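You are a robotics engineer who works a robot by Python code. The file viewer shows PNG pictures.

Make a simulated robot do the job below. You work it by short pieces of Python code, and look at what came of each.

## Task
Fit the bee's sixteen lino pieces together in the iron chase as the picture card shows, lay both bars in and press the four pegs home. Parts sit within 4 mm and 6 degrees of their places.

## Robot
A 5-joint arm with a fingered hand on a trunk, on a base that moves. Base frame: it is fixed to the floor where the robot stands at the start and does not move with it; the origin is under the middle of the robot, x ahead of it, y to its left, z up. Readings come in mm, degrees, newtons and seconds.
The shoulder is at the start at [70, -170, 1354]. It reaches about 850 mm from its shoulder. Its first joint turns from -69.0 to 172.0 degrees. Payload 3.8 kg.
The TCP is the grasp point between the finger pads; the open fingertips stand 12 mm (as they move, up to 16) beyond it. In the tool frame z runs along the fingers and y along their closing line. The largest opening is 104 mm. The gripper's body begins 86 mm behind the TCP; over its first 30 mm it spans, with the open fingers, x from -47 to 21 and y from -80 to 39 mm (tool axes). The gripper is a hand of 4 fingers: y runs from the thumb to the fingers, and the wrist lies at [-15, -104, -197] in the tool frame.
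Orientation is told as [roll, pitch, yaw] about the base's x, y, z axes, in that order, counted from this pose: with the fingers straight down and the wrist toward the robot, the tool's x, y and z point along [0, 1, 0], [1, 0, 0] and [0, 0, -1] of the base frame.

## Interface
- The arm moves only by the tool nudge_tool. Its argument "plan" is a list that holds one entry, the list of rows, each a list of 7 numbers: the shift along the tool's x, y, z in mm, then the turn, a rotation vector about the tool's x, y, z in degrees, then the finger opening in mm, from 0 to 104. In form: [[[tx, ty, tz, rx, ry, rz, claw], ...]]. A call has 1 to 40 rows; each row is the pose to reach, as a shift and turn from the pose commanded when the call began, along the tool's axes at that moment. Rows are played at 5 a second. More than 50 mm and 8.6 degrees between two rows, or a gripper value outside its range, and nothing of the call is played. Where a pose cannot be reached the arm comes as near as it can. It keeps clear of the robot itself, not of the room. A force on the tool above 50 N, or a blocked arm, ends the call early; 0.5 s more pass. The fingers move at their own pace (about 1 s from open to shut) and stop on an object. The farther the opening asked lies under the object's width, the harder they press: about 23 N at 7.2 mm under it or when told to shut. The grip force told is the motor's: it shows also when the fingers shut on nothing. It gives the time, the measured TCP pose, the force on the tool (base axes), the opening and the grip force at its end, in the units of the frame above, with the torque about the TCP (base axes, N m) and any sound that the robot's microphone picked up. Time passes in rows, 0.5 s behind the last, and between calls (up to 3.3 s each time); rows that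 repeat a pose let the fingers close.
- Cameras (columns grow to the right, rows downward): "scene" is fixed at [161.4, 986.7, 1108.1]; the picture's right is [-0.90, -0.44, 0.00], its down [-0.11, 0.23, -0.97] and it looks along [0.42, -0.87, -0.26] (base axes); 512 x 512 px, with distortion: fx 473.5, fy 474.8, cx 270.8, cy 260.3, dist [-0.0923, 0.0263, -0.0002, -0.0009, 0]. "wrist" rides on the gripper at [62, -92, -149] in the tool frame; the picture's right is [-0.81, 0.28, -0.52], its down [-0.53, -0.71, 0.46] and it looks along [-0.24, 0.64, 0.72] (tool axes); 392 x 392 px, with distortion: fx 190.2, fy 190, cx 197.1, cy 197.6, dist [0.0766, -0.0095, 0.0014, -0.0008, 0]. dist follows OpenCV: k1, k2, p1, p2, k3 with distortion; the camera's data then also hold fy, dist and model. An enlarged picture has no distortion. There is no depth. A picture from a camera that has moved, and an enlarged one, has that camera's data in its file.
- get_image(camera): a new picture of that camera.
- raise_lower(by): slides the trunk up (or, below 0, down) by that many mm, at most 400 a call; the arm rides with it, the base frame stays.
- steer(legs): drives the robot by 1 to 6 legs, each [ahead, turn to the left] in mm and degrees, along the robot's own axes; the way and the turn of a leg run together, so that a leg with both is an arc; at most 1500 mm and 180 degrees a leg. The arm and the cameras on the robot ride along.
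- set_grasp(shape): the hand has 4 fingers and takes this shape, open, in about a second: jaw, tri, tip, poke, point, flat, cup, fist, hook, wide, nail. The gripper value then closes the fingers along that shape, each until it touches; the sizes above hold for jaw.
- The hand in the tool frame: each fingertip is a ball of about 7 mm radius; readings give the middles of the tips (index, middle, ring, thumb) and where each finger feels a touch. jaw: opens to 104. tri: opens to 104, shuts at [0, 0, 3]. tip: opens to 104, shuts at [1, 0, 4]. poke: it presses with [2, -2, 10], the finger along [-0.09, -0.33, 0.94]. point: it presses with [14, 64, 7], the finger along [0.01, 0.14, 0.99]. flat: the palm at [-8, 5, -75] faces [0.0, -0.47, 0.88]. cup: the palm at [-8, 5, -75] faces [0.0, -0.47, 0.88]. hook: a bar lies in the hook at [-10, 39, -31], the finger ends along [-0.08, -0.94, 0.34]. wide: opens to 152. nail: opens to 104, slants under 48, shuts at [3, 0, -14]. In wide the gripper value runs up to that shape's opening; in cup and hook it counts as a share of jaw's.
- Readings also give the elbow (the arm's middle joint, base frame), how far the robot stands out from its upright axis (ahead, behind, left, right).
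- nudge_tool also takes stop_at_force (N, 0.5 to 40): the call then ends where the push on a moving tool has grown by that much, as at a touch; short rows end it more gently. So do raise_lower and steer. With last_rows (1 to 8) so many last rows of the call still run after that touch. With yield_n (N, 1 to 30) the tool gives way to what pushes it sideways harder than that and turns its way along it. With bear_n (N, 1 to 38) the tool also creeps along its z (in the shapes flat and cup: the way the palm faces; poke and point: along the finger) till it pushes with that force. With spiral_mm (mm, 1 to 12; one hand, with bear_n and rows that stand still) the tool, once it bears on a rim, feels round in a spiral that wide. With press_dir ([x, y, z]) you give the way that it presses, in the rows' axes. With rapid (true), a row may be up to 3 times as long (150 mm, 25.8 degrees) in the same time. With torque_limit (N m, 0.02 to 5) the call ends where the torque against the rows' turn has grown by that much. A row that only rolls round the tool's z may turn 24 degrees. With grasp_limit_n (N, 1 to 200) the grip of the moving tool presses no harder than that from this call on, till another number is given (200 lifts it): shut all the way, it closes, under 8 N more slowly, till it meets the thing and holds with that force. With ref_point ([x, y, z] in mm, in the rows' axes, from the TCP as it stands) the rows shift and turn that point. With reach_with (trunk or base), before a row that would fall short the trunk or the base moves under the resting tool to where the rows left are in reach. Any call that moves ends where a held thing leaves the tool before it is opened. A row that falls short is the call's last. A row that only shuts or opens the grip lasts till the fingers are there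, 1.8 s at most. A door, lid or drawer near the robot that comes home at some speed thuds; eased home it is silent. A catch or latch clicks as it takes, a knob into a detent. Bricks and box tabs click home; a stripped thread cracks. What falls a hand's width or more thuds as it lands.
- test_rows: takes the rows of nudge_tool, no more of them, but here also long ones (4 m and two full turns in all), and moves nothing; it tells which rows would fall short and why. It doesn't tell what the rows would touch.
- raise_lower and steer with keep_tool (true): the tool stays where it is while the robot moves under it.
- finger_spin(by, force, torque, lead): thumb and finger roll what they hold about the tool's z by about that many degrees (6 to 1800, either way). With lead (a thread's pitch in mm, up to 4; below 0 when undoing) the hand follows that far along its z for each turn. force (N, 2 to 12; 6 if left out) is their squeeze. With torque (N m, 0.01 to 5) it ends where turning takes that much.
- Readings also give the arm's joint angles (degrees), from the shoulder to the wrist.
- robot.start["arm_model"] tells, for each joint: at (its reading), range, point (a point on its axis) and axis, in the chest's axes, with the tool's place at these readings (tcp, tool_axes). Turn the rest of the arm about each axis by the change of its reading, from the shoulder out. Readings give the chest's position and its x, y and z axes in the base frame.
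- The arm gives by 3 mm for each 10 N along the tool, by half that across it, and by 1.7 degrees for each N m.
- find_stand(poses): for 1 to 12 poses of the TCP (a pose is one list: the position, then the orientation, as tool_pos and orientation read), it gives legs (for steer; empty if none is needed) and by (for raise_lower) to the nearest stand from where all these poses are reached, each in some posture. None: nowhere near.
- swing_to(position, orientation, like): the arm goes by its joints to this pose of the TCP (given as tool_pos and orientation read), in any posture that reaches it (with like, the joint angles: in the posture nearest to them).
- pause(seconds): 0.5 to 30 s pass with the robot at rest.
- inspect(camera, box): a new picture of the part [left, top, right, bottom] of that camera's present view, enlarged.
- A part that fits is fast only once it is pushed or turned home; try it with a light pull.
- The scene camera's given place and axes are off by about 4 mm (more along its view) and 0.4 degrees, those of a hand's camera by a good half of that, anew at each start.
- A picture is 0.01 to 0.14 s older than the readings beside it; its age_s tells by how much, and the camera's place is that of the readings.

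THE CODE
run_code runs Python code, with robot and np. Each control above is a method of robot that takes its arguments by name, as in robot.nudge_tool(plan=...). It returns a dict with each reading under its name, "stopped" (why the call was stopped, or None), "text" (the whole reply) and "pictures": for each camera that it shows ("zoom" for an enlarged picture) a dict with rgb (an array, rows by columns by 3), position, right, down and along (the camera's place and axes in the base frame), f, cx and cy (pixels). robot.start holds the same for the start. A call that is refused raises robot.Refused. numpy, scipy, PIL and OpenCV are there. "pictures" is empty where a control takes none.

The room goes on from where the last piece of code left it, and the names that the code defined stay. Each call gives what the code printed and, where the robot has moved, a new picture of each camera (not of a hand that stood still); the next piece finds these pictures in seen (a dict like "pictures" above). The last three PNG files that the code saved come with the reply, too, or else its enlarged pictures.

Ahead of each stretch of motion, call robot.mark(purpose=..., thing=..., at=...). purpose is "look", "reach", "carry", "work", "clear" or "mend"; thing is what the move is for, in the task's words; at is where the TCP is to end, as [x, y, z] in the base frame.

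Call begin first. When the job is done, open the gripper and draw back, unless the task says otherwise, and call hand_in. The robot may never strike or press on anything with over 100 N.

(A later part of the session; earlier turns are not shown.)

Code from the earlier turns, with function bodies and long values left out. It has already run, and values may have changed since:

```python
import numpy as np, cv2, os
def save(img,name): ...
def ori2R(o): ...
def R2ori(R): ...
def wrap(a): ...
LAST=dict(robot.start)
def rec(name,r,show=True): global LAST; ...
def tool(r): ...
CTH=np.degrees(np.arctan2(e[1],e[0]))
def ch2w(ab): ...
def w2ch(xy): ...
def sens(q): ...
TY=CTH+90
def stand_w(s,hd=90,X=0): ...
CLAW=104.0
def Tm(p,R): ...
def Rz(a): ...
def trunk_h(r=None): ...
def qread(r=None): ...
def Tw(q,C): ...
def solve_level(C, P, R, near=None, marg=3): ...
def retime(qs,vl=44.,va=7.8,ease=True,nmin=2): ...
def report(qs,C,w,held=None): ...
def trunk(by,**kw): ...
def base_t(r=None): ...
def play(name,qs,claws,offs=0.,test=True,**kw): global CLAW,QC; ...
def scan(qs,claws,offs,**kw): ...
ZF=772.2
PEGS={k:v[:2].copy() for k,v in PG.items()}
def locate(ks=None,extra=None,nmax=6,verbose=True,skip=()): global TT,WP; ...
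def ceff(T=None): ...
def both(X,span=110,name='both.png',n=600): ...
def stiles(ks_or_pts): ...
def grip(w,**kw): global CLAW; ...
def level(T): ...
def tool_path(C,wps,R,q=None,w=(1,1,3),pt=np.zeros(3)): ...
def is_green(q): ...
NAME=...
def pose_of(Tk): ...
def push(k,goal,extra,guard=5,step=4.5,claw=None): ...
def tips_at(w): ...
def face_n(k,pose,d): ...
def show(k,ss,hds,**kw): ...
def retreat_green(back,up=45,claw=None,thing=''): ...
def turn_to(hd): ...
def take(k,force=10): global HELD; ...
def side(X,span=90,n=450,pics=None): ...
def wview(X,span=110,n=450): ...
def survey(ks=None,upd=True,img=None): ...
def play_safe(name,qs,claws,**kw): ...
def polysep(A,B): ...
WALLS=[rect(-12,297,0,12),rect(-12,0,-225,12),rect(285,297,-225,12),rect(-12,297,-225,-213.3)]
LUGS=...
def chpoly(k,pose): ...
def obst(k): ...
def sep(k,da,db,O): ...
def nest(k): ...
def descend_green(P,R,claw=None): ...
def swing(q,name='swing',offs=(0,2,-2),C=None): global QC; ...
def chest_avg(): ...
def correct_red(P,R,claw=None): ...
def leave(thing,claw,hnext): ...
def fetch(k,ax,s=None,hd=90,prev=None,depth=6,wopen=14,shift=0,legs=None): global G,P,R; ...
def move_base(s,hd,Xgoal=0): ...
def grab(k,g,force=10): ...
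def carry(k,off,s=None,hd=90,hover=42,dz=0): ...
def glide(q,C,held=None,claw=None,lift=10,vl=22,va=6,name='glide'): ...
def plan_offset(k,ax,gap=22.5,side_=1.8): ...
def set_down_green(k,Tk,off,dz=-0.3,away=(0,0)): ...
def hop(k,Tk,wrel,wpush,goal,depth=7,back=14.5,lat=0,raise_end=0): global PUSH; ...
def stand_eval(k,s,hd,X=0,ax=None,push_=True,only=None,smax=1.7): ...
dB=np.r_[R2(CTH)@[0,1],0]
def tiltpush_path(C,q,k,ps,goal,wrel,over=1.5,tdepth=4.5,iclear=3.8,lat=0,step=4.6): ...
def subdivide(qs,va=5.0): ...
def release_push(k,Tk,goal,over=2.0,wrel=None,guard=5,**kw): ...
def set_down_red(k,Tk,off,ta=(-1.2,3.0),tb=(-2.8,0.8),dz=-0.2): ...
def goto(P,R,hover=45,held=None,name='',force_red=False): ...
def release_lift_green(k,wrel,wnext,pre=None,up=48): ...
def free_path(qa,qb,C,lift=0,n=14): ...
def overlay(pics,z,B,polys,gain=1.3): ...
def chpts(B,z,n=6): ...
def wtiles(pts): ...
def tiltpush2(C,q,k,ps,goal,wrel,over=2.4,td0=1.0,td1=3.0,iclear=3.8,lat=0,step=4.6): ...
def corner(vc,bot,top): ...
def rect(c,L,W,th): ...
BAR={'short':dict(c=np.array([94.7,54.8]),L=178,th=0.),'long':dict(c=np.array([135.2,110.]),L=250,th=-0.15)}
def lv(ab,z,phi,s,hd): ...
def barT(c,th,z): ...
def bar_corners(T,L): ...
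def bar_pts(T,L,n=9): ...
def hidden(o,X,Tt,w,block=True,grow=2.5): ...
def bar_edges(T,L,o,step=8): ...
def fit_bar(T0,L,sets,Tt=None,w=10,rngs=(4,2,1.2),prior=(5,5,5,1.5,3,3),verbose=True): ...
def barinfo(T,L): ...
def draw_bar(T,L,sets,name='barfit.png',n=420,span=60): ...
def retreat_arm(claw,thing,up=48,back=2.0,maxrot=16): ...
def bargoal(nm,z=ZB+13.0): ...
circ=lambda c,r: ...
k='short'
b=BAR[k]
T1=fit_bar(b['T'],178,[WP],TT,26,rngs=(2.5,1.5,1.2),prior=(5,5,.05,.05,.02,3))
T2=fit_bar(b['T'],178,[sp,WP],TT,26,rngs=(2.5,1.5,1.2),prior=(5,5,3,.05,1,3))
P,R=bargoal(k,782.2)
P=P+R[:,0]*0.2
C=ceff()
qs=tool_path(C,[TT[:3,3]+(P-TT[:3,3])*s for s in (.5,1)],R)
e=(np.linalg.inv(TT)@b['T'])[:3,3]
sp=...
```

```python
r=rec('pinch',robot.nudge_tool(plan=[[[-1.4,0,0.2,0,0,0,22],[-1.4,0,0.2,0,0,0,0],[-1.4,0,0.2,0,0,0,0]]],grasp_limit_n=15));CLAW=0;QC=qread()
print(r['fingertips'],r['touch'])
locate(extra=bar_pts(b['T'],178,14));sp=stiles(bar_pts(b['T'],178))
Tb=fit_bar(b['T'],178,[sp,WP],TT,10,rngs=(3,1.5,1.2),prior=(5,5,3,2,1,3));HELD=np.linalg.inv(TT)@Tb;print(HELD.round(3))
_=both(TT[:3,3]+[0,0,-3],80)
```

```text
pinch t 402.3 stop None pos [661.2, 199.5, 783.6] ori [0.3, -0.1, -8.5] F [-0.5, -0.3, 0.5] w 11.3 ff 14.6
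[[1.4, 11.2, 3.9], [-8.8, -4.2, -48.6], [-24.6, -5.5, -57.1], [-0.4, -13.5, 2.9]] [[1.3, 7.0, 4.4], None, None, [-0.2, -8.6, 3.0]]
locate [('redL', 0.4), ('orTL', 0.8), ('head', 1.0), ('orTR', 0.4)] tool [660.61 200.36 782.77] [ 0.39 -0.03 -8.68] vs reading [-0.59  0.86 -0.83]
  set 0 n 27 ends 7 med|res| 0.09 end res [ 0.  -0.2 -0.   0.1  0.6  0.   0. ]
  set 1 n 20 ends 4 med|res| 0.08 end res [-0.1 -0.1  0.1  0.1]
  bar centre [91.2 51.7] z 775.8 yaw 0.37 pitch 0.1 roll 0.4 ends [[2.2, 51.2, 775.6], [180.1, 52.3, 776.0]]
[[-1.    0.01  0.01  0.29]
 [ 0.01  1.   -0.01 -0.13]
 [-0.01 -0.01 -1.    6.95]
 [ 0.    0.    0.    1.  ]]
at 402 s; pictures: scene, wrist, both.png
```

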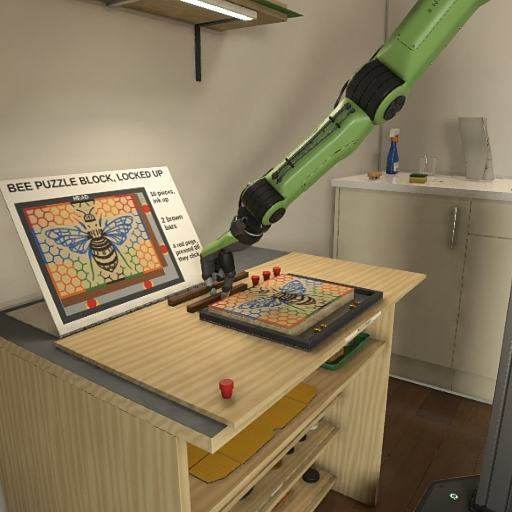

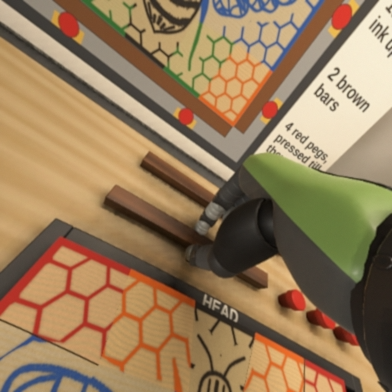

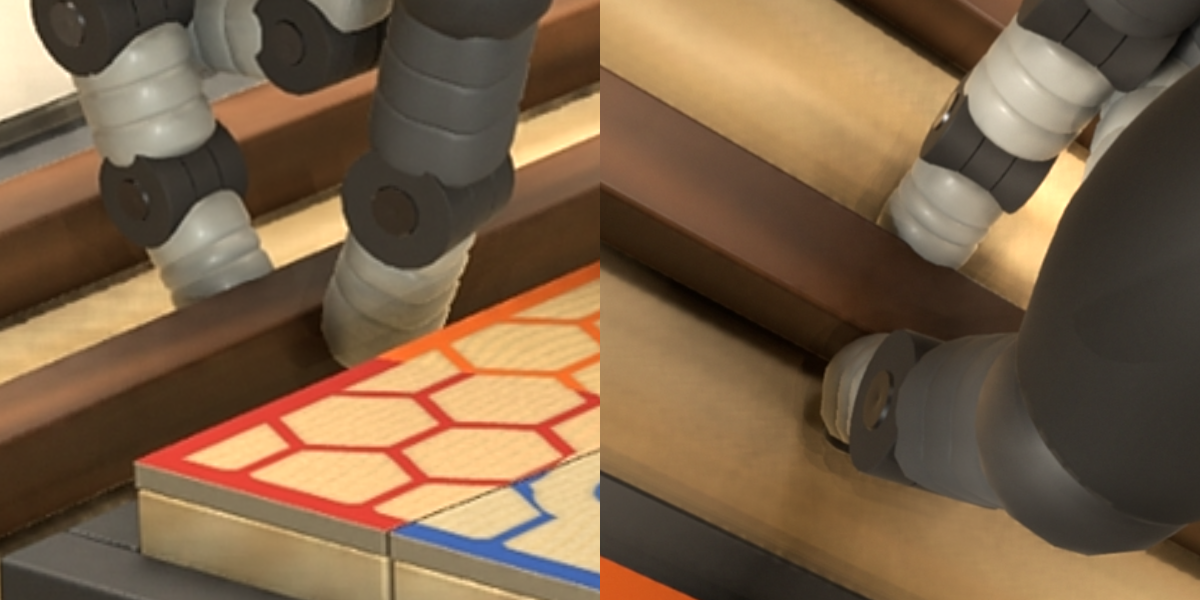

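```python
TARGET={'short':([262.0,-91.6],90),'long':([127.2,-191.0],0)}
def bar_tool_goal(nm,ztcp,HELD_=None):
    H=HELD if HELD_ is None else HELD_;c,th=TARGET[nm]
    ex=H[:3,0];dy=np.degrees(np.arctan2(ex[1],-ex[0]))   # bar yaw relative to the hand
    Rt=ori2R([0,0,TY+th]);e=Rt@ex;cur=np.degrees(np.arctan2(e[1],e[0]))
    Rt=ori2R([0,0,TY+th+wrap(CTH+th-cur)])
    Pt=np.r_[ch2w([c])[0]-(Rt@H[:3,3])[:2],ztcp];return Pt,Rt
hp=bar_pts(HELD,178,5)
Pg,Rg=bar_tool_goal(k,810.3);C=chest_avg();q,dh=solve_level(C,Pg,Rg);print(Pg,R2ori(Rg),q.round(),dh,trunk_h())
C=ceff();P0=TT[:3,3].copy();ql=tool_path(C,[P0+[0,0,z] for z in (3,11,24,38,50)],level(TT))
path=free_path(ql[-1],q,C,lift=8);qs=retime(path,vl=22,va=6);print(len(qs));report(np.r_[ql,qs],C,10,hp)
```

```text
[493.24  53.66 810.3 ] [ 0.    0.   80.95] [-54.  47.  70.  21.  46.] -24.606907134298194 1449.0
18
rows 23 lowest [772.0, 780.0, 792.0, 806.0, 818.0, 820.0, 823.0, 825.0, 826.0, 826.0, 826.0, 826.0, 826.0, 826.0, 826.0, 827.0, 827.0, 827.0, 827.0, 826.0, 824.0, 822.0, 821.0] card 101.0 tilt 5.0 elbow X,z max 415.0 1289.0
at 402 s; pictures: none, as the robot has not moved
```

```python
def carry_path(qs,name='carry'):
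    oo=np.arange(-3,3.1,0.75);s=np.array(scan(qs,CLAW,oo));print('  scan',s);assert (s==0).any()
    o=oo[s==0].mean();o=0 if abs(o)<0.5 else o
    return play(name,qs,CLAW,o*np.minimum(1,(np.arange(len(qs))+1)/2))
def look_bar(nm,rngs=(6,3,1.5,1.2),draw=True):
    global HELD
    L=BAR[nm]['L'];T0=Tm(*tool(LAST))@HELD;e=bar_pts(T0,L,14);locate(extra=e);sp=stiles(bar_pts(T0,L))
    Tb=fit_bar(TT@HELD,L,[sp,WP],TT,10,rngs=rngs,prior=(3,3,3,3,6,4));HELD=np.linalg.inv(TT)@Tb;print('  in hand',HELD[:3,3])
    if draw: draw_bar(Tb,L,[sp,WP])
    return Tb
robot.mark(purpose='carry',thing=NAME[k],at=[float(v) for v in Pg])
r=carry_path(np.r_[ql,qs]);Tb=look_bar(k)
```

```text
scan [0 0 0 0 0 0 0 0 4]
carry t 407.5 stop None pos [493.7, 54.5, 835.6] ori [0.1, 0.1, 80.6] F [-0.4, 0.0, -0.8] w 10.1 ff 14.7
  dq [-0.09  0.07  0.12 -0.15  0.46]
  skip orBR 0.67 1.0
locate [('grR', 0.2), ('biR', 0.1)] tool [492.89  53.74 835.1 ] [ 0.19  0.16 80.58] vs reading [-0.81 -0.76 -0.5 ]
  set 0 n 44 ends 6 med|res| 0.01 end res [-0.3  0.   0.  -0.5  0.   0. ]
  set 1 n 21 ends 3 med|res| 0.11 end res [ 0.1  0.  -0.1]
  bar centre [261.7 -92.3] z 828.4 yaw 89.35 pitch -0.2 roll -5.8 ends [[260.7, -181.3, 828.8], [262.7, -3.3, 828.1]]
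  in hand [0.6  0.19 6.68]
at 407 s; pictures: scene, wrist, barfit.png
```

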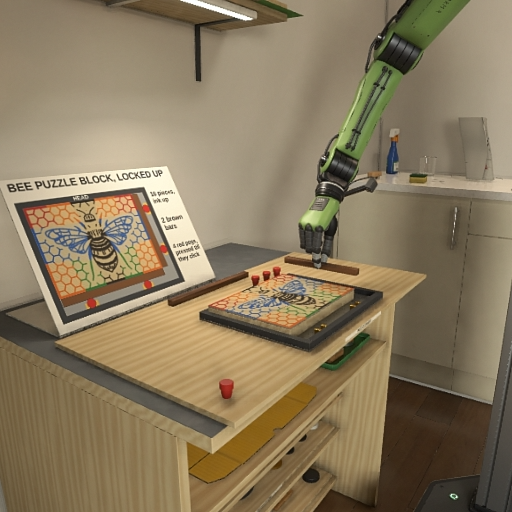

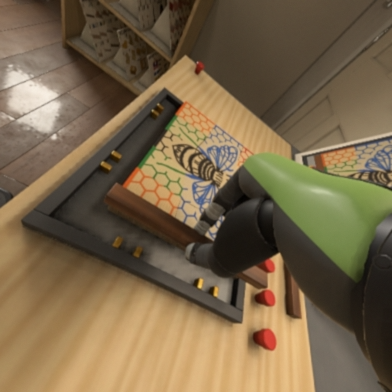

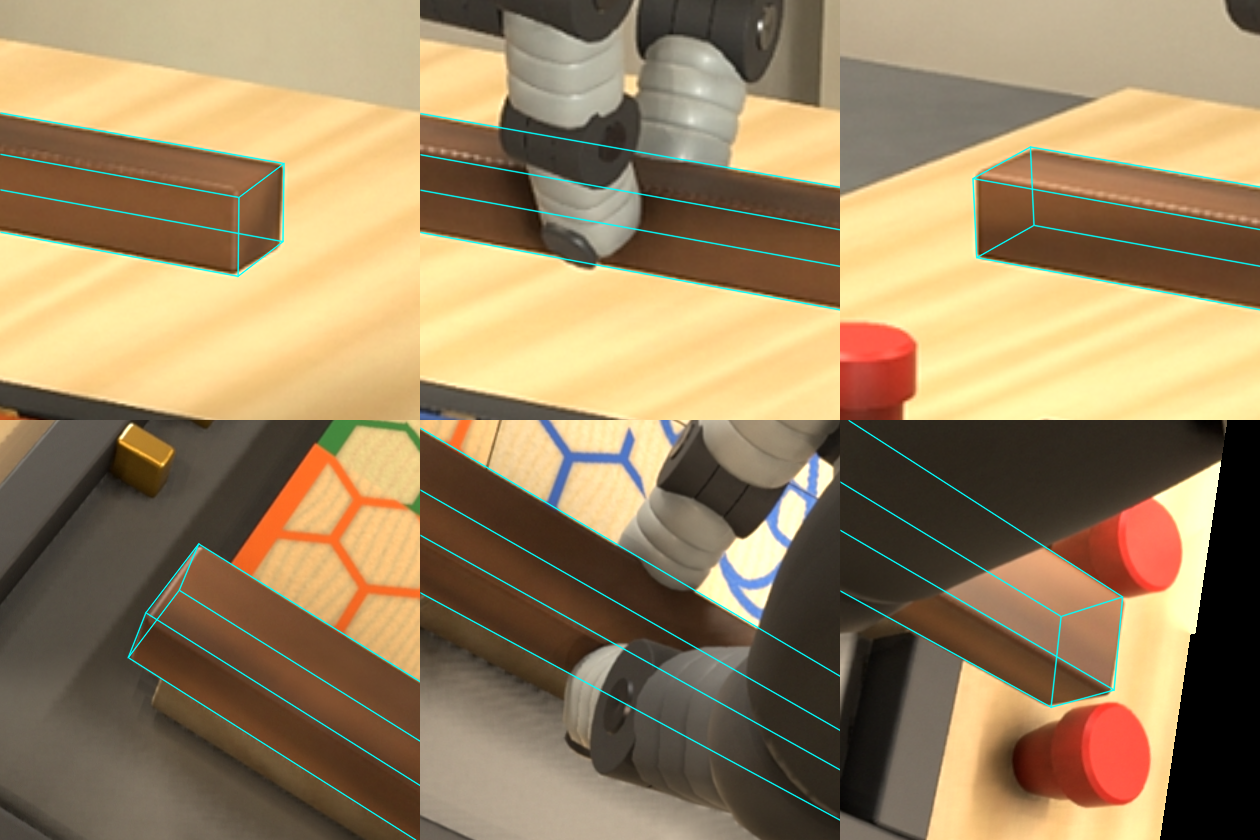

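```python
trunk(809.6-TT[2,3],stop_at_force=3);Tb=look_bar(k,rngs=(3,1.5,1.2));print(LAST['touch'])
_=both(TT[:3,3]+[0,0,-8],80)
```

```text
trunk -25.5 t 409.6 stop None pos [494.3, 54.1, 810.6] ori [0.0, 0.1, 80.6] F [-0.6, -0.3, -0.3] w 10.1 ff 15.8
  skip orBR 0.86 1.0
  skip orTR 0.21 0.54
locate [('grR', 0.4), ('biR', 0.2)] tool [493.33  54.2  810.35] [ 0.1   0.15 80.61] vs reading [-0.97  0.1  -0.25]
  set 0 n 44 ends 8 med|res| 0.05 end res [-0.4 -0.8 -0.  -0.4  0.1 -0.   0.   0.2]
  set 1 n 23 ends 4 med|res| 0.1 end res [ 0.1 -0.   0.5  0.2]
  bar centre [261.3 -91.9] z 803.7 yaw 89.35 pitch -0.2 roll -5.7 ends [[260.3, -180.9, 804.0], [262.3, -2.9, 803.4]]
  in hand [0.54 0.05 6.65]
[[1.5, 8.0, 4.0], None, None, [1.3, -7.8, 3.4]]
at 410 s; pictures: scene, wrist, barfit.png, both.png
```

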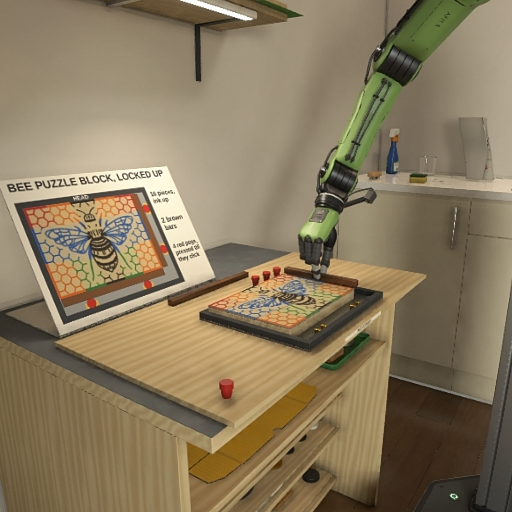

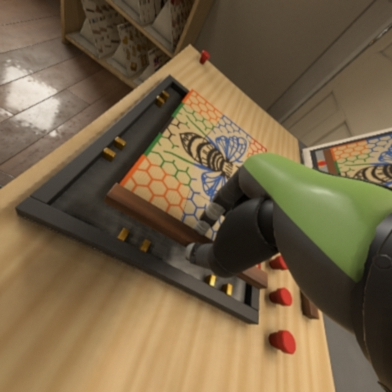

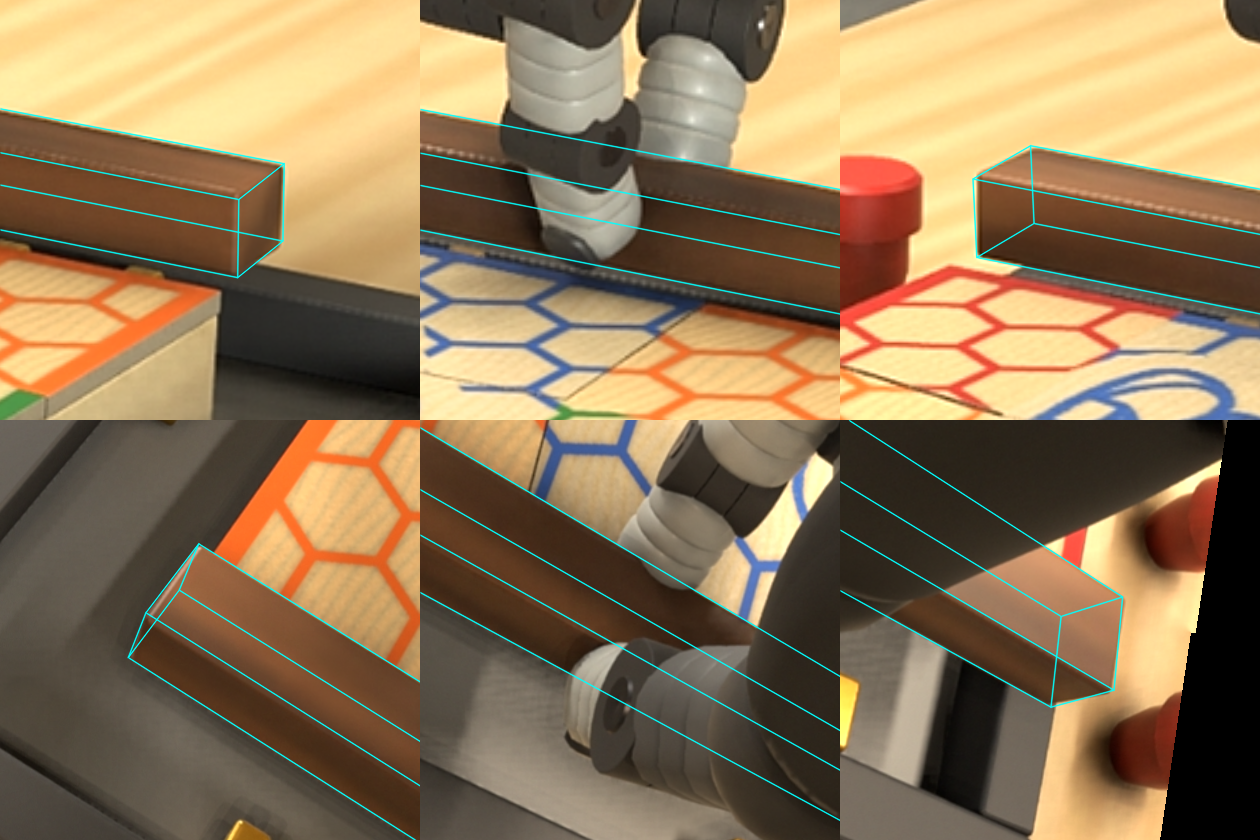

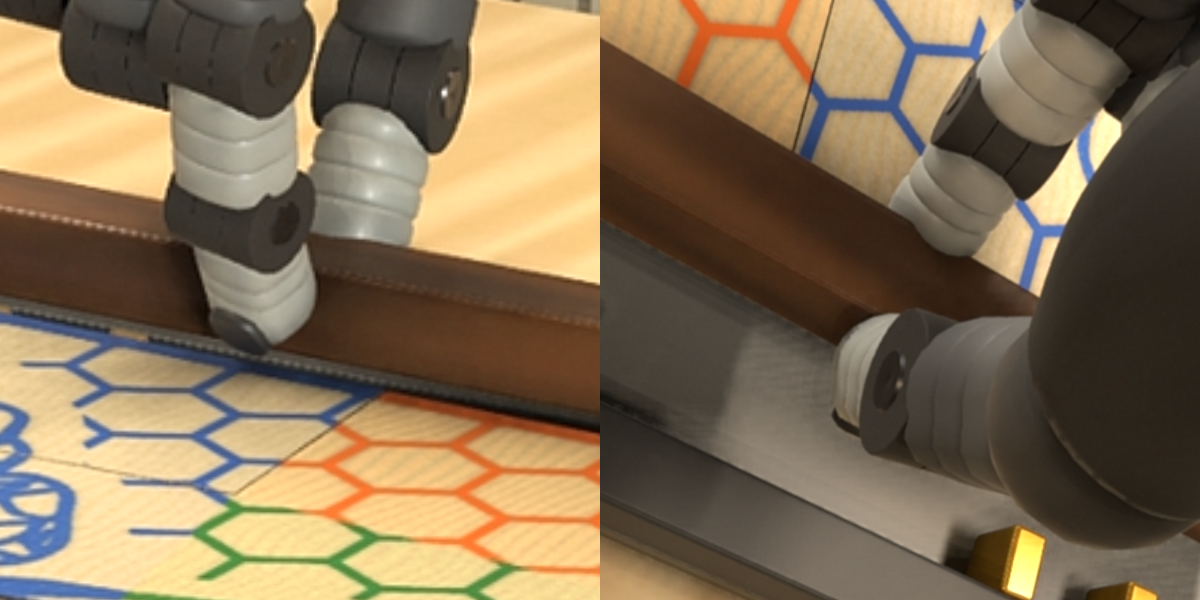

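```python
r=grip(24);print([l for l in r['text'].split('\n') if 'sound' in l or 'heard' in l]);print(r['text'][:200])
T0=barT([261.5,-91.9],89.5,ZF+7.6);e=bar_pts(T0,178,14);locate(extra=e)
Tb=fit_bar(T0,178,[WP],TT,24,rngs=(4,2,1.2),prior=(3,3,.5,3,.3,1));draw_bar(Tb,178,[WP])
B=(235,300,-200,15,4);save(overlay(wtiles(chpts(B,785,10)),ZF+13.6,B,LUGS+WALLS+[rect([260.6,-90.8],178,15,90)]),'top.png')
```

```text
grip t 411.1 stop None pos [494.3, 54.0, 810.6] ori [0.0, 0.1, 80.5] F [0.5, -0.8, -0.3] w 24.1 ff 0.0
  tips [0.3, 20.4, 4.3] [0.4, -19.9, 3.1] touch None
[]
t: 411.1
tool_pos: [494.3, 54.0, 810.6]
orientation: [0.0, 0.1, 80.5]
wrist_force: [0.5, -0.8, -0.3]
mean force: [0.02, -0.35, -0.08]
torque: [-0.02, -0.02, -0.01]
gripper_width: 24.1
finger_force: 0.
  skip orTR 0.3 0.61
locate [('orBR', 1.0), ('grR', 0.6), ('biR', 0.2)] tool [493.15  53.88 810.35] [ 0.09  0.14 80.6 ] vs reading [-1.15 -0.12 -0.25]
  set 0 n 22 ends 3 med|res| 0.25 end res [-0.1 -0.1  0.3]
  bar centre [262.5 -91.7] z 779.8 yaw 88.86 pitch -0.0 roll -1.2 ends [[260.7, -180.7, 779.8], [264.2, -2.8, 779.8]]
at 411 s; pictures: scene, wrist, barfit.png, top.png
```

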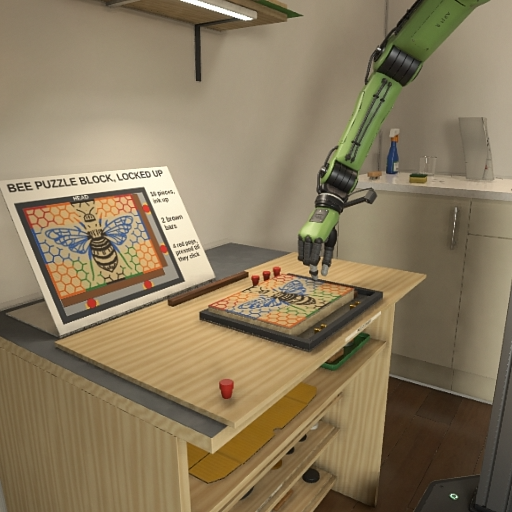

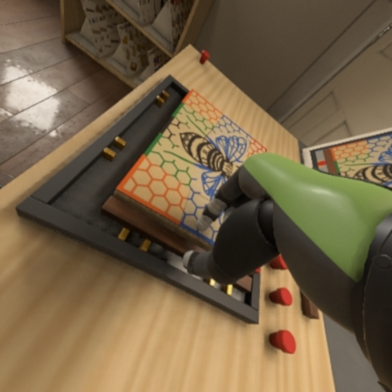

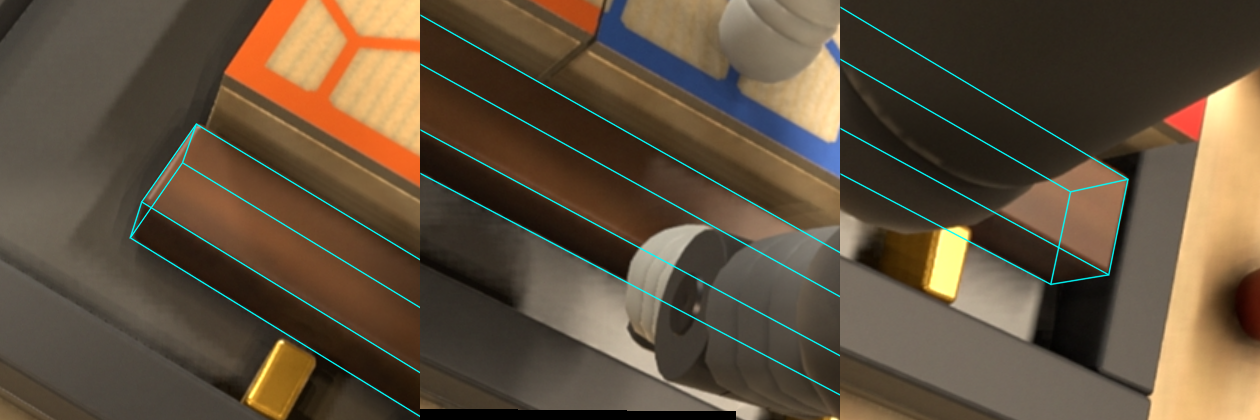

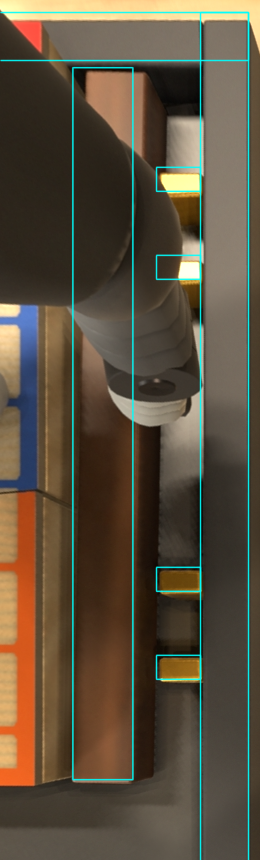

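```python
BAR['short']['T']=Tb
assert retreat_arm(28,NAME['short'],up=40,back=0.2)
k='long';b=BAR[k];P,R=bargoal(k,782.3)
robot.mark(purpose='reach',thing=NAME[k],at=[float(v) for v in P])
move_base(None,74)
g=goto(P,R,42,name=k)
e=bar_pts(b['T'],250,14);T=locate(extra=e);sp=stiles(bar_pts(b['T'],250))
T2=fit_bar(b['T'],250,[sp,WP],TT,26,rngs=(2.5,1.5,1.2),prior=(5,5,3,.05,1,3));draw_bar(T2,250,[sp,WP]);print('to go',P-TT[:3,3])
```

```text
retreat rot [0. 1. 3. 6. 7. 8.] low [800. 806. 817. 827. 834. 836.]
retreat t 412.6 stop None pos [492.9, 53.0, 848.4] ori [5.9, 4.6, 84.3] F [-0.2, -0.4, 0.2] w 26.7 ff 0.2
  dq [-0.17  0.3   0.04  0.08  0.1 ]
steer t 414.1 stop None pos [476.2, -72.3, 848.5] ori [6.0, 4.7, 69.6] F [0.4, 1.0, 0.9] w 26.8 ff 0.1
  base [-16.15  51.85  73.73]
goto long green q [ 15.  35.  33. -36.  68.] trunk -17.1 sens [  0.69   0.25 -10.37  -4.89   3.33]
swing t 417.1 stop None pos [710.2, 152.1, 840.3] ori [-1.2, -3.0, -8.9] F [1.0, -0.8, 0.3] w 26.8 ff 0.1
  goal [709.2  152.17 841.44] [-1.1  -3.01 -9.02] dq [ 0.24 -0.05 -0.12 -0.01 -0.23]
trunk -17.1 t 417.9 stop None pos [710.1, 152.6, 824.9] ori [-1.2, -3.0, -8.8] F [0.3, 0.1, -0.1] w 26.8 ff 0.1
locate [] tool [710.12 151.09 823.4 ] [-1.23 -3.01 -8.77] vs reading [ 0.02 -1.51 -1.5 ]
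  set 0 n 61 ends 7 med|res| 0.33 end res [ 0.  -0.1 -0.2  0.   0.   0.  -0.1]
  set 1 n 35 ends 4 med|res| 0.08 end res [ 0.   0.  -0.  -0.1]
  bar centre [132.5 108. ] z 775.0 yaw -0.22 pitch 0.1 roll 0.0 ends [[7.5, 108.5, 774.7], [257.5, 107.5, 775.2]]
to go [ -0.92   1.08 -41.1 ]
at 418 s; pictures: scene, wrist, barfit.png
```

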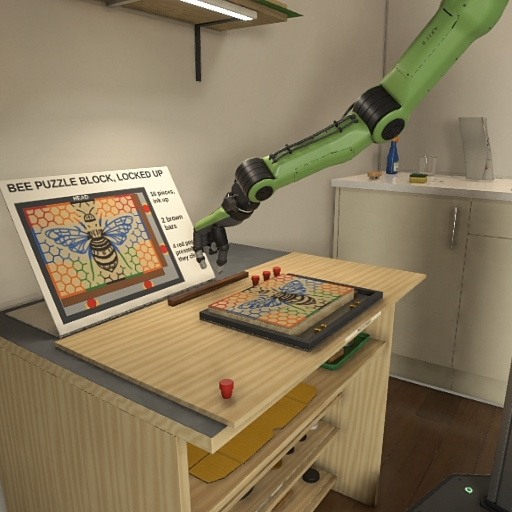

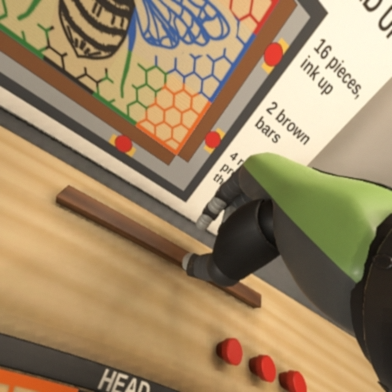

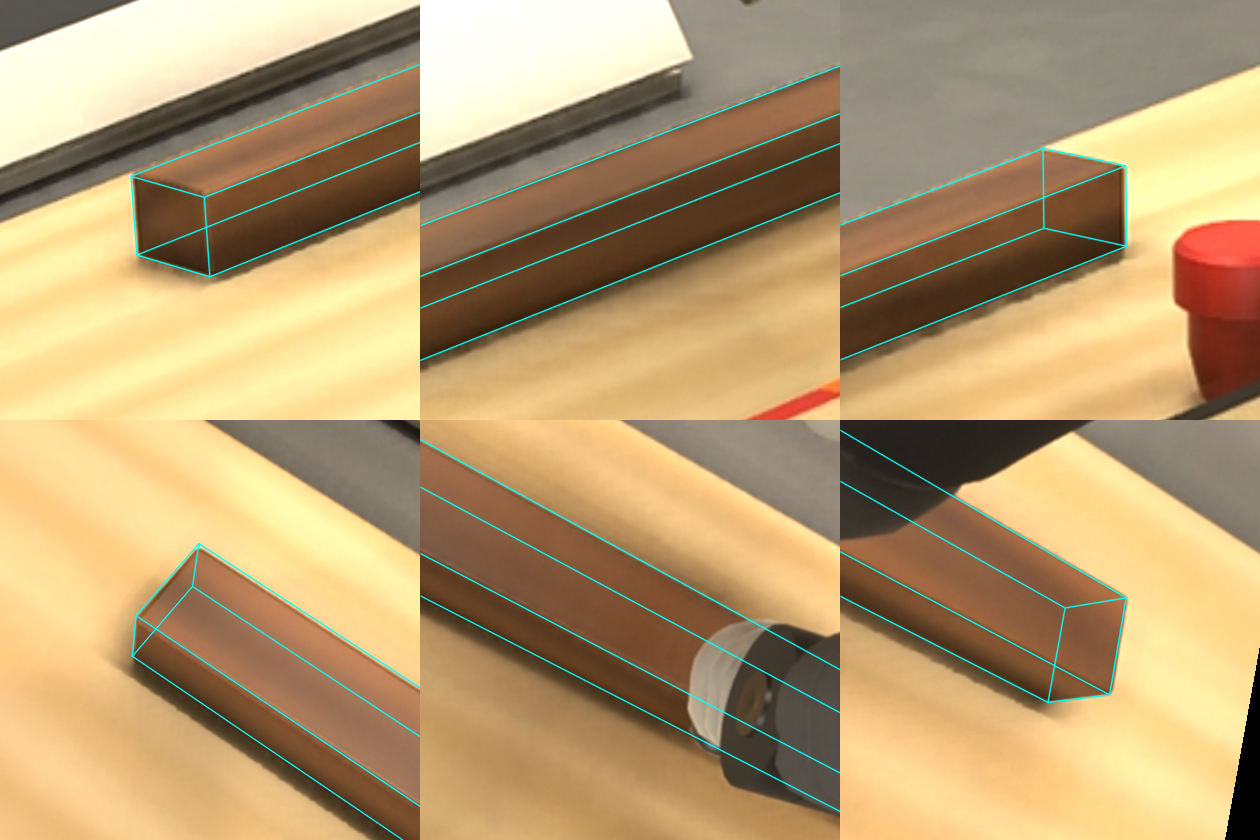

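```python
b['T']=T2;P,R=bargoal(k,T2[2,3]+6.5)
descend_green(P,R)
locate(extra=bar_pts(b['T'],250,14))
T2=fit_bar(b['T'],250,[sp,WP],TT,26,rngs=(3.5,1.5,1.2),prior=(5,5,3,.05,1,3));e=(np.linalg.inv(TT)@T2)[:3,3];print(e,LAST['touch'])
_=both(TT[:3,3]+[0,0,-3],80)
```

```text
end tilt [ 0.01  0.01 -8.95]
down t 419.3 stop None pos [708.6, 154.6, 780.8] ori [0.3, 0.0, -9.1] F [-0.1, -0.5, -0.9] w 26.8 ff 0.1
  dq [-0.33 -0.03  0.51 -0.15  0.34]
locate [] tool [708.17 153.18 783.19] [ 0.3  -0.01 -9.19] vs reading [-0.43 -1.42  2.39]
  set 0 n 53 ends 6 med|res| 0.17 end res [ 0.2  0.2 -0.4 -0.3  0.  -0.1]
  set 1 n 26 ends 4 med|res| 0.21 end res [ 0.  -0.1 -0.1 -0.2]
  bar centre [131.3 108.2] z 775.3 yaw -0.72 pitch 0.1 roll 0.0 ends [[6.3, 109.7, 775.1], [256.3, 106.6, 775.5]]
Traceback (most recent call last):
  File "code141", line 4, in <module>
    T2=fit_bar(b['T'],250,[sp,WP],TT,26,rngs=(3.5,1.5,1.2),prior=(5,5,3,.05,1,3));e=(np.linalg.inv(TT)@T2)[:3,3];print(e,LAST['touch'])
                                                                                                                         ~~~~^^^^^^^^^
KeyError: 'touch'
at 419 s; pictures: scene, wrist, 2785_zoom.png, 2786_zoom.png, 2787_zoom.png
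```

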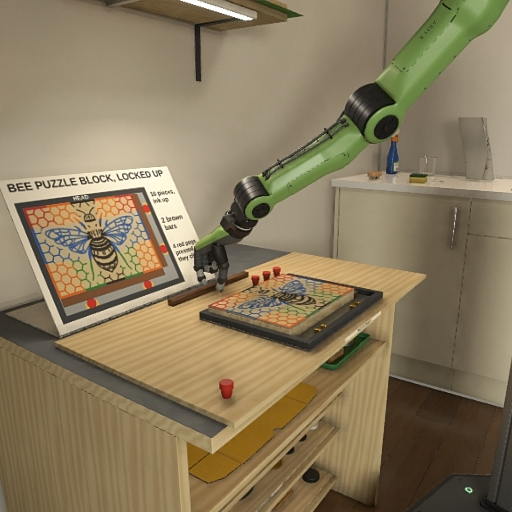

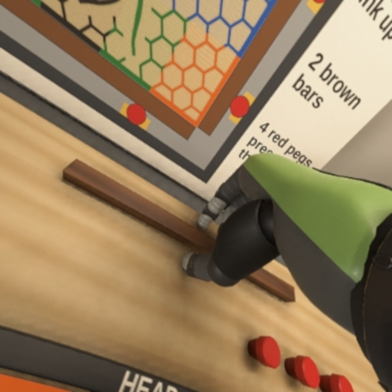

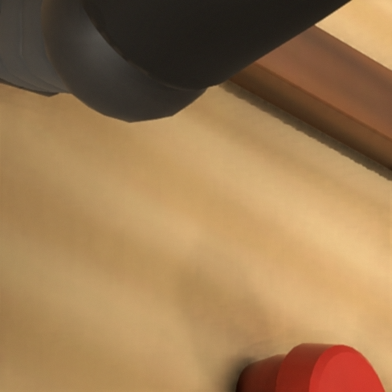

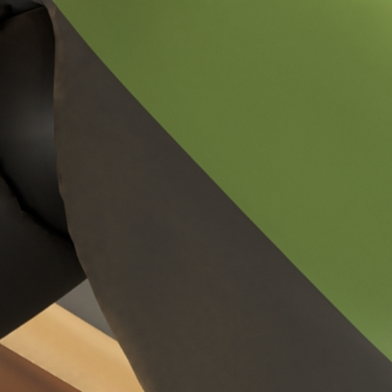

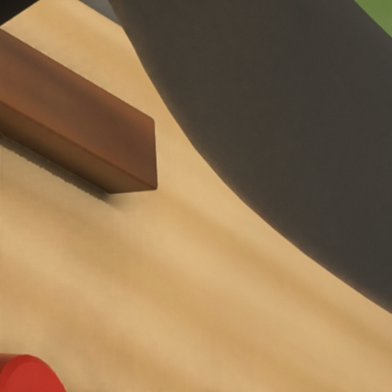

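```python
T3=fit_bar(T2,250,[WP],TT,26,rngs=(2.5,1.5,1.2,1.2),prior=(8,8,8,.3,.5,3));print((np.linalg.inv(TT)@T3)[:3,3],(np.linalg.inv(TT)@T2)[:3,3]);draw_bar(T3,250,[WP])
_=both(TT[:3,3]+[0,0,-3],80)
print(LAST['fingertips'])
```

```text
set 0 n 31 ends 4 med|res| 0.02 end res [-0. -0.  1.  1.]
  bar centre [139.   96.1] z 795.3 yaw -0.15 pitch 0.1 roll 0.0 ends [[14.0, 96.4, 795.1], [264.0, 95.7, 795.5]]
[ -8.09  -9.92 -12.15] [-0.43  2.12  7.91]
[[-0.4, 20.5, 4.3], [-9.9, -3.9, -46.5], [-24.2, -6.7, -56.5], [0.3, -22.1, 2.6]]
at 419 s; pictures: barfit.png, both.png
```

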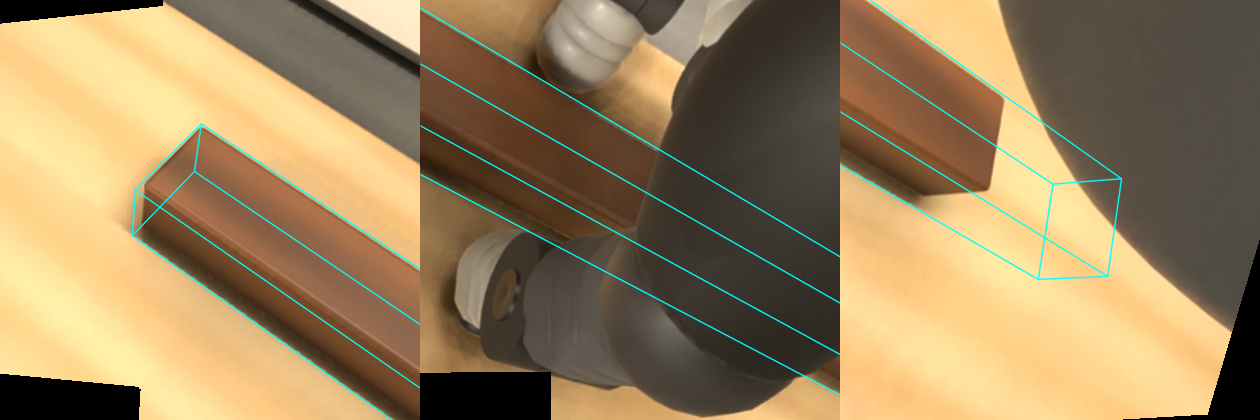

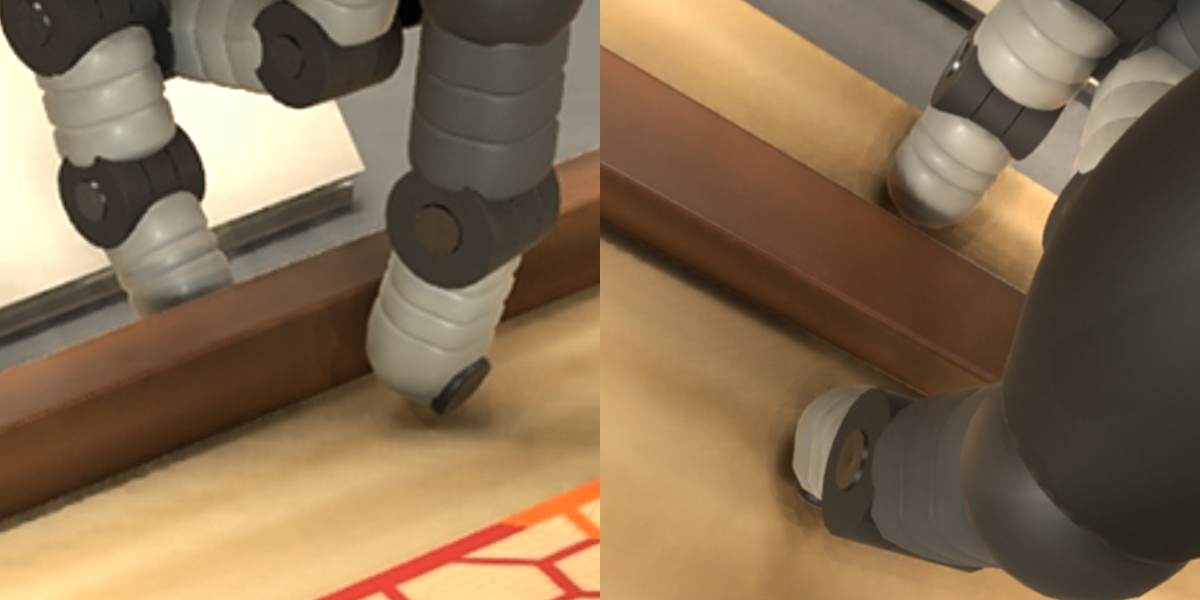

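```python
r=grip(0,grasp_limit_n=15)
locate(extra=bar_pts(b['T'],250,14));sp=stiles(bar_pts(b['T'],250))
Tb=fit_bar(b['T'],250,[sp],TT,10,rngs=(3,1.5,1.2),prior=(3,3,.02,3,.3,3))
TT[2,3]=781.9;WP=wtiles(bar_pts(b['T'],250,14))
Tb=fit_bar(Tb,250,[sp,WP],TT,10,rngs=(3,1.5,1.2),prior=(3,3,1,3,.3,3));HELD=np.linalg.inv(TT)@Tb;print(HELD.round(3));draw_bar(Tb,250,[sp,WP])
hp=bar_pts(HELD,250,5);bb=base_t()
for hd in (88,90,92,94,96):
    Pg,Rg=bar_tool_goal(k,810.);bw=stand_w(bb[1],hd,bb[0]);C=Tm([bw[0],bw[1],1354],Rz(bw[2]));a_=solve_level(C,Pg,Rg,marg=5)
    print(hd,a_ and (a_[0].round(),1354+a_[1],sens(a_[0])))
print(trunk_h())
```

```text
grip t 420.8 stop None pos [708.3, 153.3, 781.1] ori [0.3, 0.0, -9.2] F [0.2, -0.3, 0.4] w 10.5 ff 14.6
  tips [1.3, 9.9, 4.8] [-0.3, -14.5, 3.6] touch [[1.4, 6.0, 3.9], None, None, [0.8, -9.8, 3.5]]
locate [] tool [707.53 152.44 782.43] [ 0.26  0.05 -9.24] vs reading [-0.77 -0.86  1.33]
  set 0 n 45 ends 7 med|res| 0.07 end res [-0.1 -0.6 -0.   0.3  0.  -0.1  0.1]
  bar centre [134.  106.1] z 775.0 yaw 1.25 pitch 0.3 roll 4.0 ends [[9.0, 103.3, 774.3], [259.0, 108.8, 775.6]]
  set 0 n 53 ends 7 med|res| 0.1 end res [-0.1 -0.5 -0.3  0.1  0.2 -0.  -0. ]
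  set 1 n 31 ends 4 med|res| 0.08 end res [-0.   0.1 -0.1 -0. ]
  bar centre [132.2 104.3] z 775.8 yaw 1.37 pitch 0.3 roll 3.9 ends [[7.2, 101.4, 775.2], [257.2, 107.3, 776.4]]
[[-1.    0.03  0.01 -0.51]
 [ 0.03  1.   -0.07 -1.17]
 [-0.01 -0.07 -1.    6.1 ]
 [ 0.    0.    0.    1.  ]]
88 (array([ -35.,   43.,  132., -105.,  113.]), np.float64(1259.6719223001478), array([  0.17,   1.55, -12.22,   1.37,  -0.56]))
90 (array([ -38.,   43.,  130., -102.,  116.]), np.float64(1274.568647612016), array([  0.1 ,   1.46, -11.9 ,   2.05,  -1.01]))
92 (array([-40.,  43., 128., -99., 119.]), np.float64(1288.1768793413946), array([  0.04,   1.39, -11.65,   2.69,  -1.43]))
94 (array([-42.,  43., 125., -96., 122.]), np.float64(1300.696104049929), array([ -0.02,   1.34, -11.45,   3.31,  -1.83]))
96 (array([-44.,  43., 123., -94., 125.]), np.float64(1312.2774771746724), array([ -0.07,   1.3 , -11.3 ,   3.92,  -2.23]))
1406.0
at 421 s; pictures: scene, wrist, barfit.png
```

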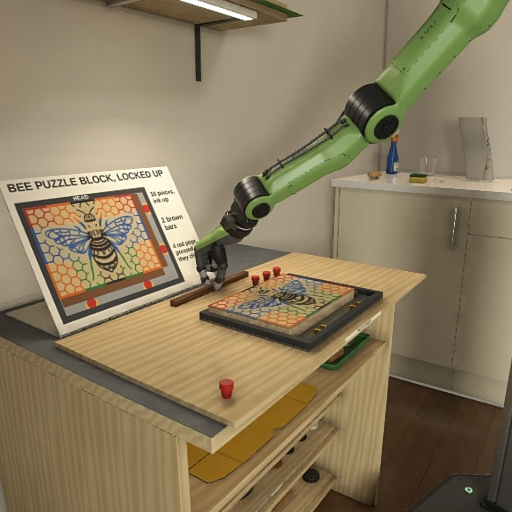

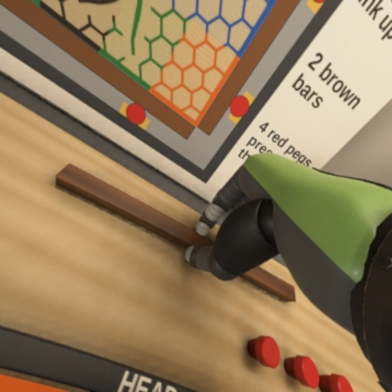

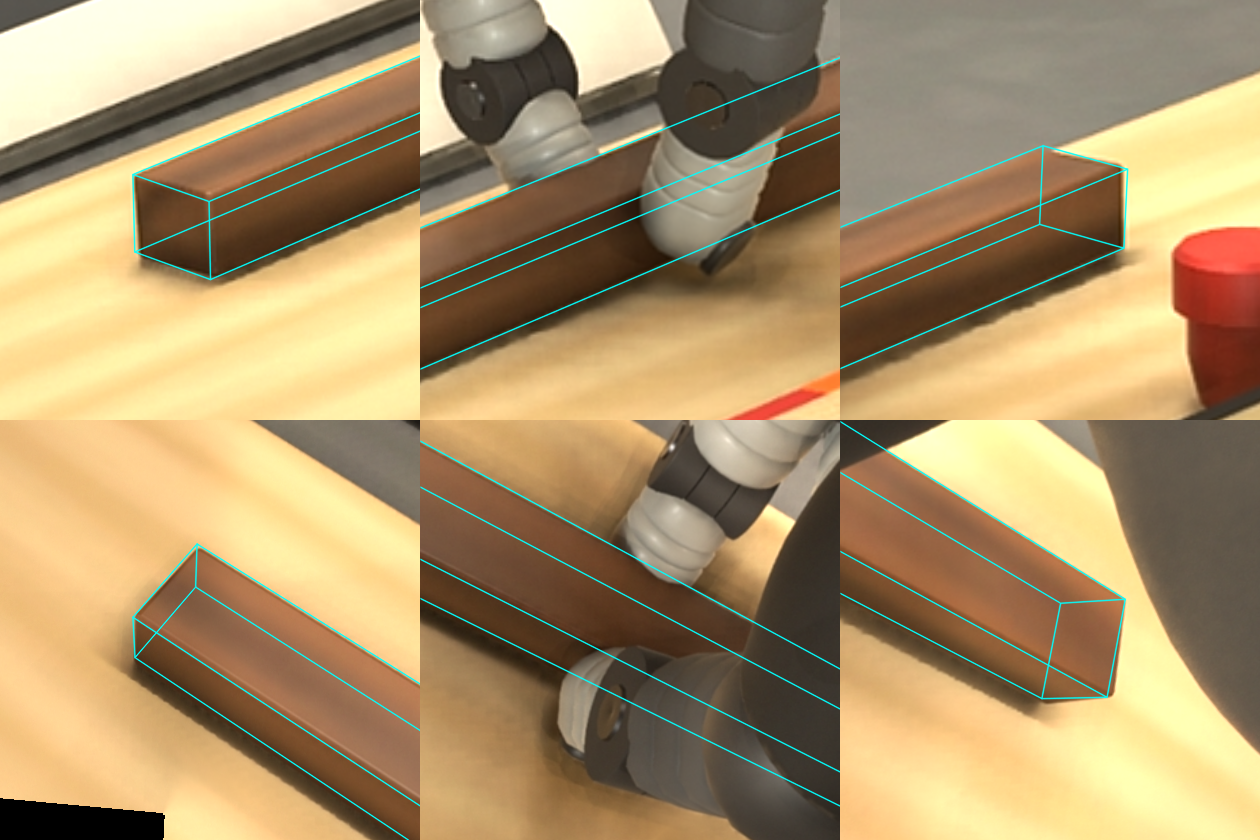

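```python
SOCK={'R1':(276.8,-40.7),'R2':(276.8,-140.7),'B1':(56.3,-205.1),'B2':(196.3,-205.1)}
PEGC={kk:w2ch(np.array(v)[:2])[0] for kk,v in PEGS.items()}
def lv2(ab,z,phi,hd):
    bw=stand_w(bb[1],hd,bb[0]);C=Tm([bw[0],bw[1],1354],Rz(bw[2]));P=np.r_[ch2w([ab])[0],z];R=ori2R([0,0,TY+phi])
    a_=solve_level(C,P,R,marg=5)
    if a_ is None: return '   -  '
    q,dh=a_;return '%5.0f%s'%(1354+dh,'g' if is_green(q) else 'r')
phis=(-45,-30,-15,0,15,30,45,60,75,90,105,120)
for hd in (86,90):
    print('hd',hd,'   ',' '.join('%6d'%p for p in phis))
    for nm,ab in PEGC.items(): print('%-8s'%nm,' '.join(lv2(ab,791.5,p,hd) for p in phis))
    for nm,ab in SOCK.items(): print('%-8s'%nm,' '.join(lv2(ab,797,p,hd) for p in phis))
```

```text
hd 86        -45    -30    -15      0     15     30     45     60     75     90    105    120
peg1        -      -      -    1471g    -    1380g  1382g  1362r  1336r  1307r  1277r    -  
peg2        -      -      -      -      -    1454g  1415g  1383r  1350r  1318r  1284r    -  
peg3        -      -      -    1440g    -      -    1434g  1396r  1359r  1323r  1287r    -  
peg4        -      -      -      -      -      -    1138g  1409g    -    1080r    -      -  
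R1          -      -    1428g    -      -      -      -    1475g  1422r  1382r  1349r    -  
R2        1460g  1383g  1317g    -      -      -      -      -      -    1415r    -      -  
B1          -      -      -      -    1190g  1226g    -    1362g  1238r  1252r  1256r  1253r
B2          -      -      -      -      -      -      -      -    1465g  1378r    -      -  
hd 90        -45    -30    -15      0     15     30     45     60     75     90    105    120
peg1        -      -      -      -    1447g  1450g  1416g  1385r  1354r  1321r  1287r    -  
peg2        -      -      -      -      -      -    1439g  1402r  1365r  1329r  1293r    -  
peg3        -      -      -    1424g    -      -    1447r  1410r  1370r  1331r  1293r    -  
peg4        -      -      -      -      -      -    1232g  1444g    -    1115r  1083r  1050r
R1          -      -    1439g    -      -      -      -      -    1443r  1398r  1361r    -  
R2          -    1405g    -      -      -      -      -      -      -    1438r    -      -  
B1          -      -      -      -    1227g  1244g    -      -    1289g  1287r  1283r  1276r
B2        1386g  1312g  1264g    -      -      -      -      -      -    1411r    -      -
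at 421 s; pictures: none, as the robot has not moved
```

```python
Pg,Rg=bar_tool_goal(k,809.6);bw=stand_w(bb[1],90,bb[0]);Cg=Tm([bw[0],bw[1],1354],Rz(bw[2]));qg,dh=solve_level(Cg,Pg,Rg);print(qg,1354+dh)
C=ceff();P0=TT[:3,3].copy();ql=tool_path(C,[P0+[0,0,z]-np.r_[dB[:2]*s,0] for z,s in ((3,0),(11,0),(24,2),(38,8),(50,20))],level(TT))
path=free_path(ql[-1],qg,C,lift=5);qs=retime(path,vl=22,va=6);Q=np.r_[ql,qs];report(Q,C,10,hp)
for q_ in Q[::3].tolist()+[Q[-1]]:
    T=Tw(np.array(q_),C)@HELD;print(barinfo(T,250))
```

```text
[ -37.6    43.01  129.78 -101.64  116.1 ] 1274.1686476120167
rows 20 lowest [771.0, 778.0, 790.0, 804.0, 816.0, 822.0, 831.0, 837.0, 843.0, 850.0, 858.0, 866.0, 874.0, 883.0, 891.0, 900.0, 908.0, 917.0, 923.0, 926.0] card 55.0 tilt 4.0 elbow X,z max 381.0 1190.0
centre [132.2 104.4] z 778.8 yaw 1.37 pitch 0.6 roll 4.0 ends [[7.3, 101.4, 777.5], [257.2, 107.3, 780.1]]
centre [132.3  96.6] z 813.8 yaw 1.26 pitch 1.5 roll 6.3 ends [[7.4, 93.8, 810.6], [257.3, 99.4, 817.0]]
centre [136.2  70.2] z 840.5 yaw -0.24 pitch 1.3 roll 7.4 ends [[11.2, 70.7, 837.8], [261.1, 69.7, 843.3]]
centre [162.2  13.4] z 860.6 yaw -4.10 pitch 1.8 roll 6.9 ends [[37.6, 22.3, 856.7], [286.8, 4.5, 864.4]]
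centre [188.  -41.9] z 884.5 yaw -7.66 pitch 1.6 roll 6.5 ends [[64.2, -25.3, 881.0], [311.9, -58.6, 888.0]]
centre [216.  -96.1] z 908.6 yaw -11.64 pitch 1.1 roll 5.4 ends [[93.6, -70.9, 906.3], [338.4, -121.3, 910.9]]
centre [ 243.7 -142.2] z 931.1 yaw -15.81 pitch 0.6 roll 4.1 ends [[123.5, -108.2, 929.7], [364.0, -176.3, 932.5]]
centre [ 247.4 -147.8] z 934.1 yaw -16.36 pitch 0.6 roll 3.9 ends [[127.5, -112.6, 932.8], [367.3, -183.0, 935.4]]
at 421 s; pictures: none, as the robot has not moved
```

```python
robot.mark(purpose='carry',thing=NAME[k],at=[float(v) for v in Pg])
r=carry_path(Q)
if r['gripper_width']>6:
    move_base(None,90)
    T0=Tm(*tool(LAST))@HELD;L=250;e=bar_pts(T0,L,14);locate(extra=e);sp=stiles(bar_pts(T0,L))
    Tb=look_bar(k,rngs=(10,5,2.5,1.2))
```

```text
scan [0 0 0 0 0 0 0 0 0]
carry t 425.2 stop None pos [439.8, 76.3, 941.5] ori [0.1, -0.1, -26.8] F [0.5, 0.0, -0.5] w 9.9 ff 15.1
  dq [-0.1   0.29  0.42 -0.36  0.3 ]
steer t 426.7 stop None pos [416.9, 200.4, 941.4] ori [0.0, -0.1, -10.8] F [-0.3, 0.7, 0.1] w 9.8 ff 15.2
  base [-16.14  49.83  89.77]
  skip grL 0.75 1.0
  skip orBL 0.88 1.0
  skip tail 0.87 1.0
  skip grR 0.85 0.67
  skip abd 0.21 1.0
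  skip biL 0.7 1.0
locate [] tool [416.71 200.22 940.9 ] [  0.09  -0.12 -10.8 ] vs reading [-0.19 -0.18 -0.5 ]
  skip grL 0.75 1.0
  skip orBL 0.88 1.0
  skip tail 0.87 1.0
  skip grR 0.85 0.67
  skip abd 0.21 1.0
  skip biL 0.7 1.0
locate [] tool [416.71 200.22 940.9 ] [  0.09  -0.12 -10.8 ] vs reading [-0.19 -0.18 -0.5 ]
  set 0 n 52 ends 8 med|res| 0.08 end res [-0.1 -0.6 -0.5 -0.  -0.  -0.3  0.   0.3]
  set 1 n 28 ends 4 med|res| 0.33 end res [ 0.   0.2 -0.1  0.1]
  bar centre [ 128.8 -190.6] z 935.5 yaw -1.27 pitch 0.4 roll 3.4 ends [[3.9, -187.8, 934.6], [253.8, -193.3, 936.3]]
  in hand [-0.28 -1.37  5.43]
at 427 s; pictures: scene, wrist, barfit.png
```

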